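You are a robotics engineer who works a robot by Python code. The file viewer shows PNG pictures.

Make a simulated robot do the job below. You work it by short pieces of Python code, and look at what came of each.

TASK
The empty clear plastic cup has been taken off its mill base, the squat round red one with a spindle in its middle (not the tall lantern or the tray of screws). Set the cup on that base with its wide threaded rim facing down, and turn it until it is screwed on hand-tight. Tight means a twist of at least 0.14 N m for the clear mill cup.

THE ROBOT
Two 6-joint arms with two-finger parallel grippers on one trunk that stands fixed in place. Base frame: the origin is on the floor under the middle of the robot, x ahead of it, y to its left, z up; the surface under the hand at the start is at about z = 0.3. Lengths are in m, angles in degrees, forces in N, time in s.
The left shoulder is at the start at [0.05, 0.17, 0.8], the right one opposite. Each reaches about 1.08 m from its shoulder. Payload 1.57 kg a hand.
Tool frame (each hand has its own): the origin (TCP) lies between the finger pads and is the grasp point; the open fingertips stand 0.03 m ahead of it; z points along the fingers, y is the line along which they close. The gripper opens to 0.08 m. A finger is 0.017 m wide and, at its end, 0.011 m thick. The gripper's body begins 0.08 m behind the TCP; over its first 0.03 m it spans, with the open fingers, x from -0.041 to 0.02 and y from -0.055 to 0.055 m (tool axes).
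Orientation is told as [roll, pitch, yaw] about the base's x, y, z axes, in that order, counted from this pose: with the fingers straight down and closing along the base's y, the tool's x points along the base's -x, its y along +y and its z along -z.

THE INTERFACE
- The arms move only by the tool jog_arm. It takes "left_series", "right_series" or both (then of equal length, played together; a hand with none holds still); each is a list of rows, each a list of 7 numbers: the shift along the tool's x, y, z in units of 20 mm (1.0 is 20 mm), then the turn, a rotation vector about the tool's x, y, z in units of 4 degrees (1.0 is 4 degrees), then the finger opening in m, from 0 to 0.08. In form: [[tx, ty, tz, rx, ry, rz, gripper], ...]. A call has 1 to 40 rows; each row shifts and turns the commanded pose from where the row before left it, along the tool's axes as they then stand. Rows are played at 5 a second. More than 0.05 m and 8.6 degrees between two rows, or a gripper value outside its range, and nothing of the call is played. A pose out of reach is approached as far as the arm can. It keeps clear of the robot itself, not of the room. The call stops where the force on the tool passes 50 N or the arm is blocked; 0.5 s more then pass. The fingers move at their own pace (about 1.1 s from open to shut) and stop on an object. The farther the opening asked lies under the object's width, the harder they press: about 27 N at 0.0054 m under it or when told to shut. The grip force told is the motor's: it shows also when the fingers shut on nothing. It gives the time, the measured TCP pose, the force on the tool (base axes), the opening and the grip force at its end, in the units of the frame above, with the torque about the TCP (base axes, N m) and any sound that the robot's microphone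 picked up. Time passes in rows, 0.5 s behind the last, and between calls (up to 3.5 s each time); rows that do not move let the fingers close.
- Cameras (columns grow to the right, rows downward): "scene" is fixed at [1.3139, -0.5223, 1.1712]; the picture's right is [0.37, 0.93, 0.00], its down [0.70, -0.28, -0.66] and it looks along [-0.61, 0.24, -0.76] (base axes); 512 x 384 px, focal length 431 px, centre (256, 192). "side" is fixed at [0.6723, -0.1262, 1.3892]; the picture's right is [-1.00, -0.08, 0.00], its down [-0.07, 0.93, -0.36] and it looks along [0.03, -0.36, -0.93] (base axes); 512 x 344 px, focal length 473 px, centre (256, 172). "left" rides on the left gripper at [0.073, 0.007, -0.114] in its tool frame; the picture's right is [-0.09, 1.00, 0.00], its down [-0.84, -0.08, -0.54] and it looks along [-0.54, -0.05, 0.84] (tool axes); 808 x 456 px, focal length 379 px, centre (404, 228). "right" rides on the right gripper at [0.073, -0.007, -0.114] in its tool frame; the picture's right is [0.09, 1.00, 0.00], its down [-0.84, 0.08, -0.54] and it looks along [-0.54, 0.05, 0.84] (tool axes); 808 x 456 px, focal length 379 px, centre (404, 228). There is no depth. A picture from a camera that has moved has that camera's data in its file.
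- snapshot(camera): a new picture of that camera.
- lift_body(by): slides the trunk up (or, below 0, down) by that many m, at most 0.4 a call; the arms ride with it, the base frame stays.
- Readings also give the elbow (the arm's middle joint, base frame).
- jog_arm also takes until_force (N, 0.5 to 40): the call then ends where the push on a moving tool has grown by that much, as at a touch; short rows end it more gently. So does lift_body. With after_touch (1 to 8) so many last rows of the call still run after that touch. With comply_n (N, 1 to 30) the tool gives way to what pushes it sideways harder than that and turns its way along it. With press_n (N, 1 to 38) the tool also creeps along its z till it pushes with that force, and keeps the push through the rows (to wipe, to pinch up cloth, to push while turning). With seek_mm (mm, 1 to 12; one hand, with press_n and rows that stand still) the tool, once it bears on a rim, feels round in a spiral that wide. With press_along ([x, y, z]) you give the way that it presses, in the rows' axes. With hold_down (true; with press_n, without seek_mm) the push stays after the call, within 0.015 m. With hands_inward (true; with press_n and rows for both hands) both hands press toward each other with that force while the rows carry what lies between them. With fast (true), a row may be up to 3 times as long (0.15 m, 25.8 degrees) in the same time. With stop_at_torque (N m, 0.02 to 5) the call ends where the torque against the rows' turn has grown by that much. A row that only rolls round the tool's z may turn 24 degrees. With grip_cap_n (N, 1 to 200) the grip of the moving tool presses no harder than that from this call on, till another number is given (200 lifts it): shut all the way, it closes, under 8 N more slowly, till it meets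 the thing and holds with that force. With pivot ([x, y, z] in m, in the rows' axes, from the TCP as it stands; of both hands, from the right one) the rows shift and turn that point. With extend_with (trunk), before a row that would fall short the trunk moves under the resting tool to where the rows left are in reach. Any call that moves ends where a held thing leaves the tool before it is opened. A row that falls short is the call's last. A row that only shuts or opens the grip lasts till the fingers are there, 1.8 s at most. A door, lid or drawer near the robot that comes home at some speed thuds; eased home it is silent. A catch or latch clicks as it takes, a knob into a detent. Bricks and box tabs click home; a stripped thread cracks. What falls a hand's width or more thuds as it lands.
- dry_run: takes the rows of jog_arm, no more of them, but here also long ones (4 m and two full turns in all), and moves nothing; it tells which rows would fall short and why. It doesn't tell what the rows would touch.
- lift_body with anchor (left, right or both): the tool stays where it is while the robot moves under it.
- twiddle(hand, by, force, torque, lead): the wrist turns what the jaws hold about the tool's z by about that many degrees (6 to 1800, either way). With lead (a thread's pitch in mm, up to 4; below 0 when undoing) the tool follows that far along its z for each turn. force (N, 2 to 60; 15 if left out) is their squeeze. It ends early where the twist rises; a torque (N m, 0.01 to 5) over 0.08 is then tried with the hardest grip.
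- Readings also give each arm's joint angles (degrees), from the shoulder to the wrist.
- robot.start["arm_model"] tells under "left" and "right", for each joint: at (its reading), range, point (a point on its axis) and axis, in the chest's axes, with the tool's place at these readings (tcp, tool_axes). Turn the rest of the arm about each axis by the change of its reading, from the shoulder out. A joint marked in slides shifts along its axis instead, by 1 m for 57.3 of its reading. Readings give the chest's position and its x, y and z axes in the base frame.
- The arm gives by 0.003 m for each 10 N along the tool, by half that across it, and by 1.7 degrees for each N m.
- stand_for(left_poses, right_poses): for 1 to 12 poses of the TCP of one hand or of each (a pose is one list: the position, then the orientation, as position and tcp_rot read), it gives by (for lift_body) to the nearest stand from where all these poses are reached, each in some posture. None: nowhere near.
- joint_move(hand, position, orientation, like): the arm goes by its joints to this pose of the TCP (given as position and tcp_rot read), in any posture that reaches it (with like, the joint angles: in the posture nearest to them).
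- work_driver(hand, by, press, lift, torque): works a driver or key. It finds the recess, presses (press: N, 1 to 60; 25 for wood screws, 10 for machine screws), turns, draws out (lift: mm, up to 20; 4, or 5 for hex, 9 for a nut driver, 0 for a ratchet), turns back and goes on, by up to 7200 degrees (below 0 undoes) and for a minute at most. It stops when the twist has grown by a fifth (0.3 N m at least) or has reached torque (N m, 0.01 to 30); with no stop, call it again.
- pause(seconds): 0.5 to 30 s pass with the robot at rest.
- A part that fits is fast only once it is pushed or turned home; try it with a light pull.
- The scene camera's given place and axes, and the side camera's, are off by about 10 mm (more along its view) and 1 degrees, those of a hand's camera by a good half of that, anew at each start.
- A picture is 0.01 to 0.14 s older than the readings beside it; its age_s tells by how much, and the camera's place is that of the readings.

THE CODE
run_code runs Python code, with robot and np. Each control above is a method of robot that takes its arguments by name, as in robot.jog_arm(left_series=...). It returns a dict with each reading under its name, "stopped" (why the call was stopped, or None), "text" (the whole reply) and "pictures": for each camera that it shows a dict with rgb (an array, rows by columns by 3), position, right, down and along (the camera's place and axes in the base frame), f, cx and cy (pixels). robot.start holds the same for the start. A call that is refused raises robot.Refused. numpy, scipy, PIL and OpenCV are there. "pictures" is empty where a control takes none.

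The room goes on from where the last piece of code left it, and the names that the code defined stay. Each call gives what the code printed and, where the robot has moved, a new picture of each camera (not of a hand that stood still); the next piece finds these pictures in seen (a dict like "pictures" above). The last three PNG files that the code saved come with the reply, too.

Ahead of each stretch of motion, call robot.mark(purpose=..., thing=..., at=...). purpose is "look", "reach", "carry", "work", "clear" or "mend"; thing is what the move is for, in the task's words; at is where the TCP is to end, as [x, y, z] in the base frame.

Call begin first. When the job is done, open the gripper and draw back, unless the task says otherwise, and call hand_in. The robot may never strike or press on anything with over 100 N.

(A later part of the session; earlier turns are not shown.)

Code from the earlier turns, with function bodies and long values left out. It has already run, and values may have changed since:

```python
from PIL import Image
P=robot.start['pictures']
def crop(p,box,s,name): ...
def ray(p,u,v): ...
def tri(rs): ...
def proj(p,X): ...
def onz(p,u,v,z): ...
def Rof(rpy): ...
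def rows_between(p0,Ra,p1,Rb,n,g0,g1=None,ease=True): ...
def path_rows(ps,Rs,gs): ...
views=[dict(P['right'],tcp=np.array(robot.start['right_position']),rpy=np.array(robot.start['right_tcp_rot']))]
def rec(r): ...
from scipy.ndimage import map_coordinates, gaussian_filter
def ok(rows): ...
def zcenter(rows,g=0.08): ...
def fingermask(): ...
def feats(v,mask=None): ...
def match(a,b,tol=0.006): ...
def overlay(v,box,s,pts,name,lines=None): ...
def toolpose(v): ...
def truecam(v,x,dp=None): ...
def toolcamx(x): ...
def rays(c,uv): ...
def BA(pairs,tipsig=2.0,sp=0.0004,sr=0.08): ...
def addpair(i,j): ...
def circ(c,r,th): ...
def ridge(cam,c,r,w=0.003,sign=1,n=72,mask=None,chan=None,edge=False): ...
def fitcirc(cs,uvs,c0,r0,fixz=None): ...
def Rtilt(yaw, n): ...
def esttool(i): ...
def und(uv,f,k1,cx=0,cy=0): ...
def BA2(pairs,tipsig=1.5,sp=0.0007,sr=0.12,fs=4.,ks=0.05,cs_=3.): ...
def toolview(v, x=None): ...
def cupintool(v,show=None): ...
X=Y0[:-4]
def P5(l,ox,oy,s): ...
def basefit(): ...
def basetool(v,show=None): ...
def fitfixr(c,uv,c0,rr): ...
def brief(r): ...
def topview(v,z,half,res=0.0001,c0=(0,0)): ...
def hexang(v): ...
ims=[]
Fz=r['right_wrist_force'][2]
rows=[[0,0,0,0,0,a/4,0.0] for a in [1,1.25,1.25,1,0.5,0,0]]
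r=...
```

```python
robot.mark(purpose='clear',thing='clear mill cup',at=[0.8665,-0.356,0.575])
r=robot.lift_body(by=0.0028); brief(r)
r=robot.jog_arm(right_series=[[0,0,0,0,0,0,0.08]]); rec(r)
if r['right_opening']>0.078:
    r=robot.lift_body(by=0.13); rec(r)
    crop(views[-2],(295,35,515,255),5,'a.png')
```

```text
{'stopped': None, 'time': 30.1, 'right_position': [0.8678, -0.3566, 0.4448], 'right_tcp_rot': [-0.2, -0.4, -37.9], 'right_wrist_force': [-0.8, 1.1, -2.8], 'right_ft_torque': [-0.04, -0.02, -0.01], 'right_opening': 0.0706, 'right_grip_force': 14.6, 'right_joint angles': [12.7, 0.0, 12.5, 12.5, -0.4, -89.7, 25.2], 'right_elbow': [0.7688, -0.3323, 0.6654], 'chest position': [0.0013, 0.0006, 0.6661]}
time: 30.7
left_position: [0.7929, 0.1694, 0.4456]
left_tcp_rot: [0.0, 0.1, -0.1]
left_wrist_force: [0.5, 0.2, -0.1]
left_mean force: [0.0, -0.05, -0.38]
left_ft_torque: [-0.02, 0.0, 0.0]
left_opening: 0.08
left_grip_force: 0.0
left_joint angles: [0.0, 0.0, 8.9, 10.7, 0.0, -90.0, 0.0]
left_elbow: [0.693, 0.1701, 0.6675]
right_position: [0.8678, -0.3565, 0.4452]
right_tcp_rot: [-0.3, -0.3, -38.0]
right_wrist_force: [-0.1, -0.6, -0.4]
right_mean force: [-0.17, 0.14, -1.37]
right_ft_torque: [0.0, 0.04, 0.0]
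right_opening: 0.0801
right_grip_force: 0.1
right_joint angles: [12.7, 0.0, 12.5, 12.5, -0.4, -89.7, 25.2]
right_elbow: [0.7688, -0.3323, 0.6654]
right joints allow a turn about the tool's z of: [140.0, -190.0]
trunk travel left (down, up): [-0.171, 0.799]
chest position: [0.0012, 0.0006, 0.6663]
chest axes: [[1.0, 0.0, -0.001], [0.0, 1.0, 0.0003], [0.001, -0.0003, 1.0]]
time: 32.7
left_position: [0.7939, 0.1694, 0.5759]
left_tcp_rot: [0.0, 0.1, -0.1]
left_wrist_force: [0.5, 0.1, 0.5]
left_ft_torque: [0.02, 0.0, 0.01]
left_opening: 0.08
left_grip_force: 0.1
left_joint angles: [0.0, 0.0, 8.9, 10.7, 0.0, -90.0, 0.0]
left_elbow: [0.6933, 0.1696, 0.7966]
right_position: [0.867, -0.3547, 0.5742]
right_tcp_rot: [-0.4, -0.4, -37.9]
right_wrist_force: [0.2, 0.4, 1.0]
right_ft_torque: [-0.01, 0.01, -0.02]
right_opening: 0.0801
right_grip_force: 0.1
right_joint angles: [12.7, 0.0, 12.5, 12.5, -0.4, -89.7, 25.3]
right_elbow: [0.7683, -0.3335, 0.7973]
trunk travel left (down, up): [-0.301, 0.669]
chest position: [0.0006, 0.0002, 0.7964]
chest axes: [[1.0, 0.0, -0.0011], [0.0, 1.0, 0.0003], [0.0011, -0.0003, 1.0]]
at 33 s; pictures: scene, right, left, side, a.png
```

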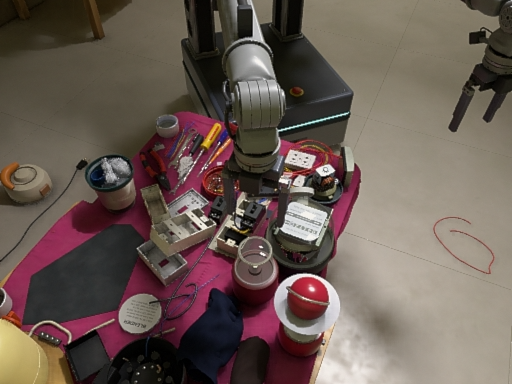

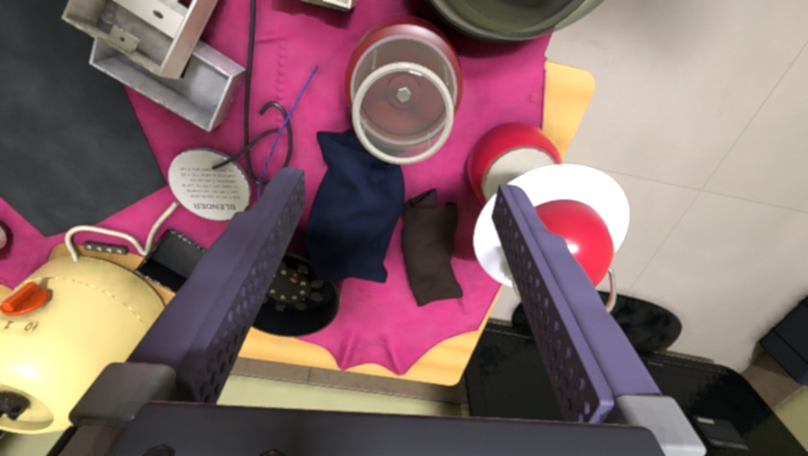

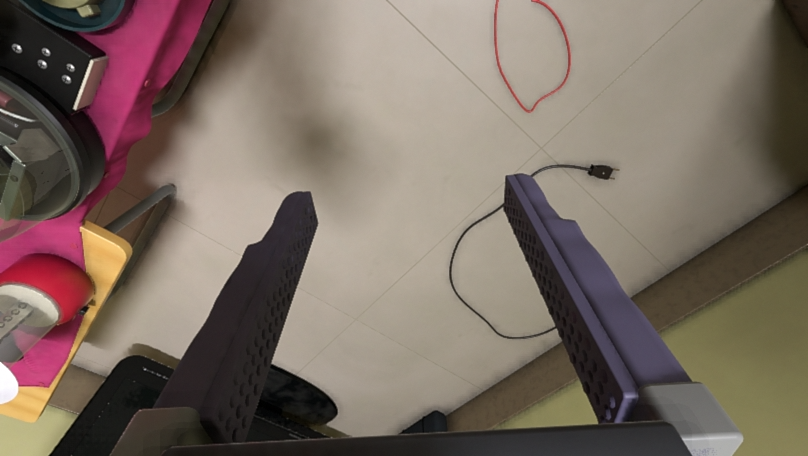

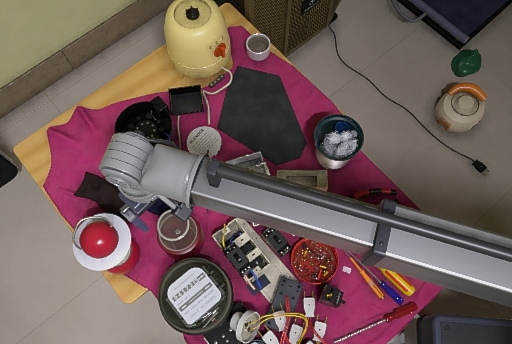

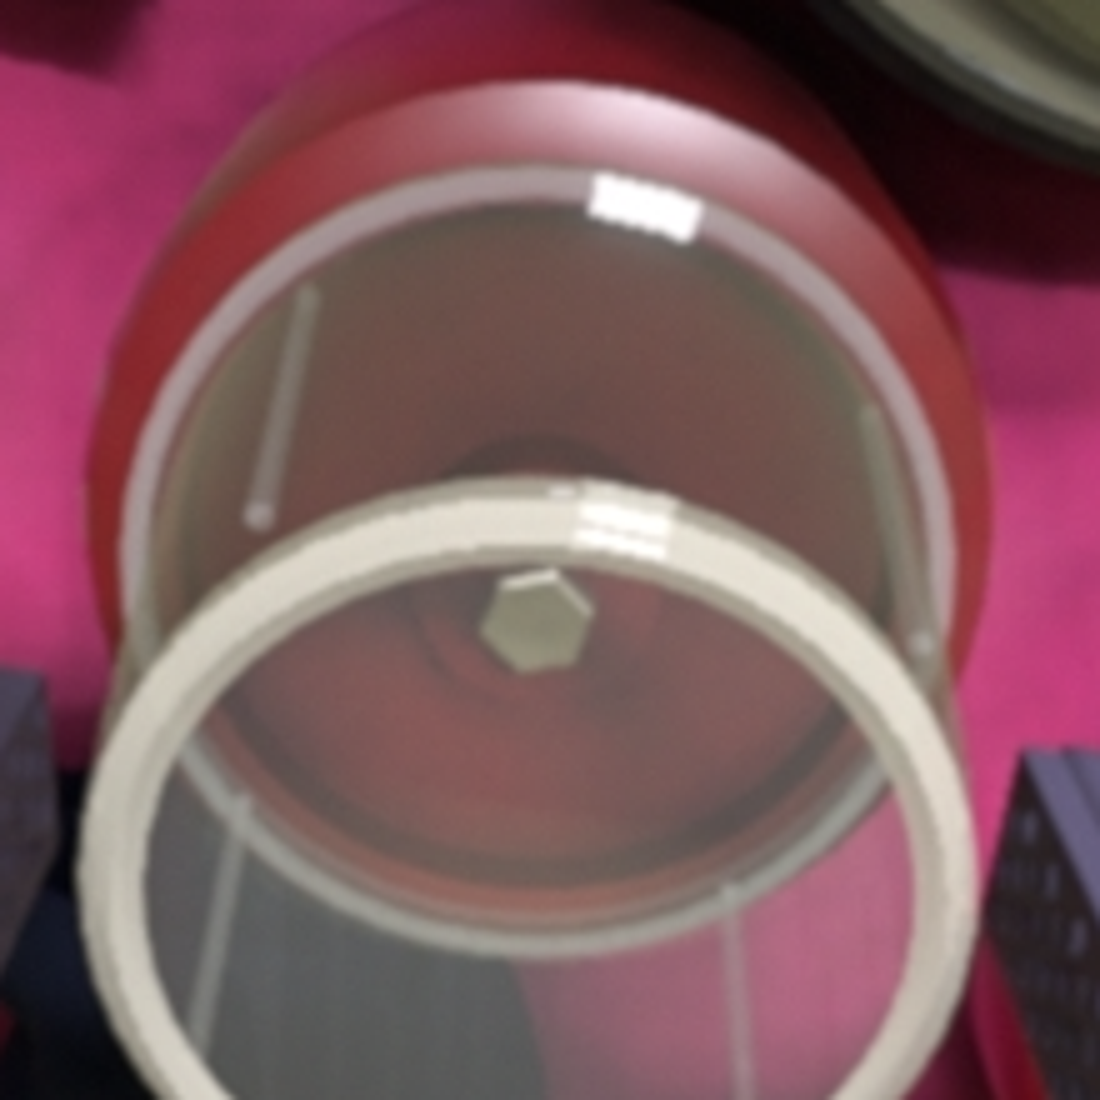

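```python
crop(seen['scene'],(215,220,295,320),9,'a.png')
a=np.hstack([P['scene']['rgb'][100:,:380],seen['scene']['rgb'][100:,:380]])
Image.fromarray(a).resize((a.shape[1]*2,a.shape[0]*2),Image.BICUBIC).save('b.png')
a=np.hstack([P['side']['rgb'],seen['side']['rgb']])
Image.fromarray(a).resize((int(a.shape[1]*1.5),int(a.shape[0]*1.5)),Image.BICUBIC).save('c.png')
c=truecam(views[-1],X)
for nm,c0,rr in [('rim',[0.8665,-0.355,0.3725],0.0411),('top',[0.8665,-0.355,0.435],0.031)]:
    for it in range(3):
        uv=ridge(c,c0,rr,w=0.003); q,e=fitcirc([c],[uv],c0,rr,fixz=c0[2]); c0=q[:3]
    print(nm,np.round(q,4),round(e,2))
print('a hex',hexang(views[-2])[0])
```

```text
rim [ 0.8669 -0.3561  0.3725  0.0412] 0.01
top [ 0.8662 -0.3556  0.435   0.0313] 0.19
a hex 14.230917240762361
at 33 s; pictures: a.png, b.png, c.png
```

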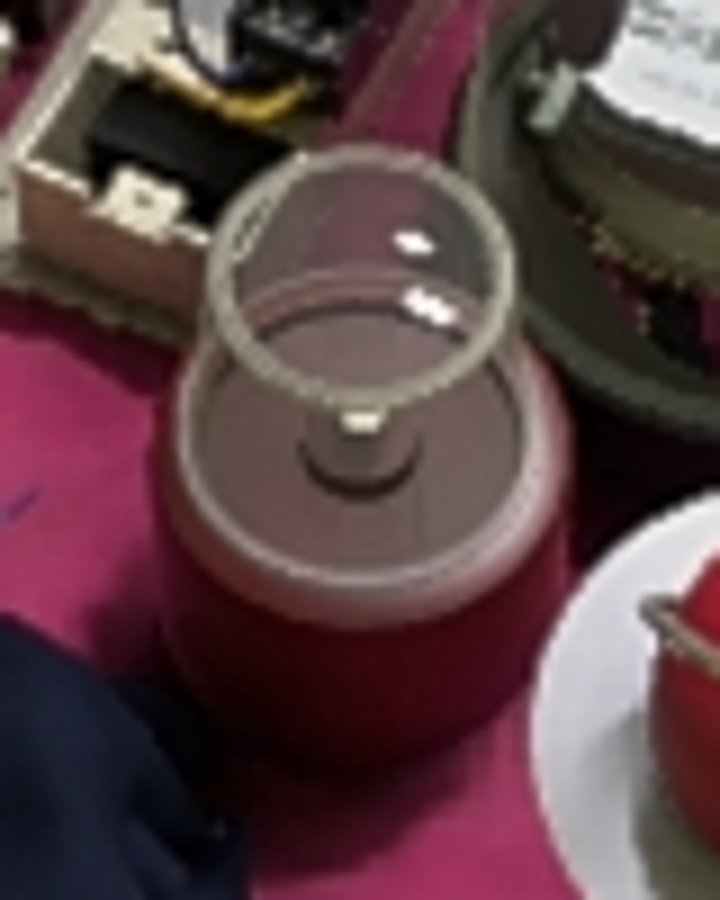

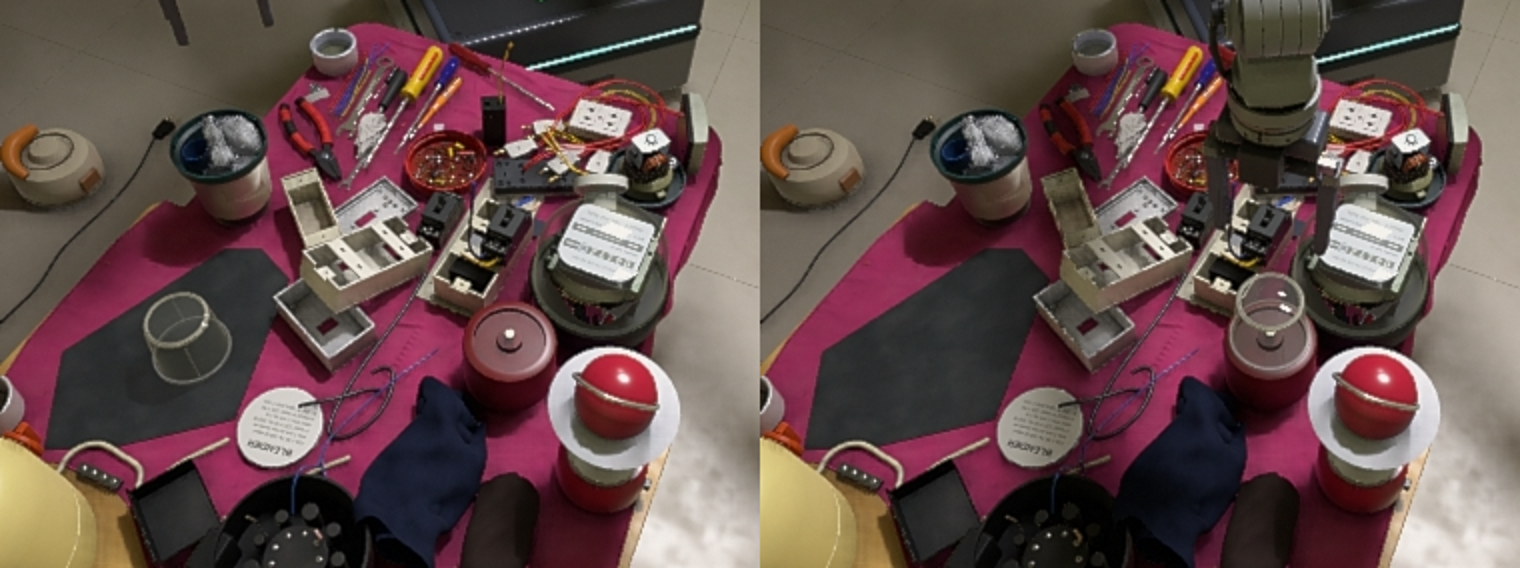

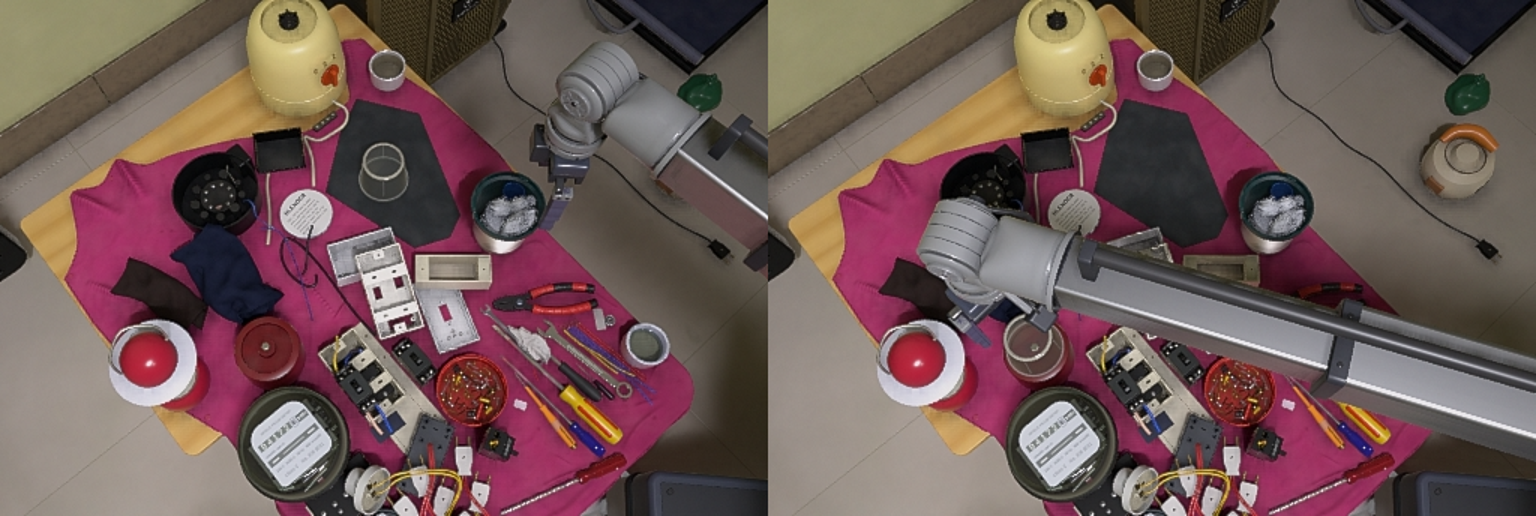

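Request:
hand_in()

```text
Handed in.
```

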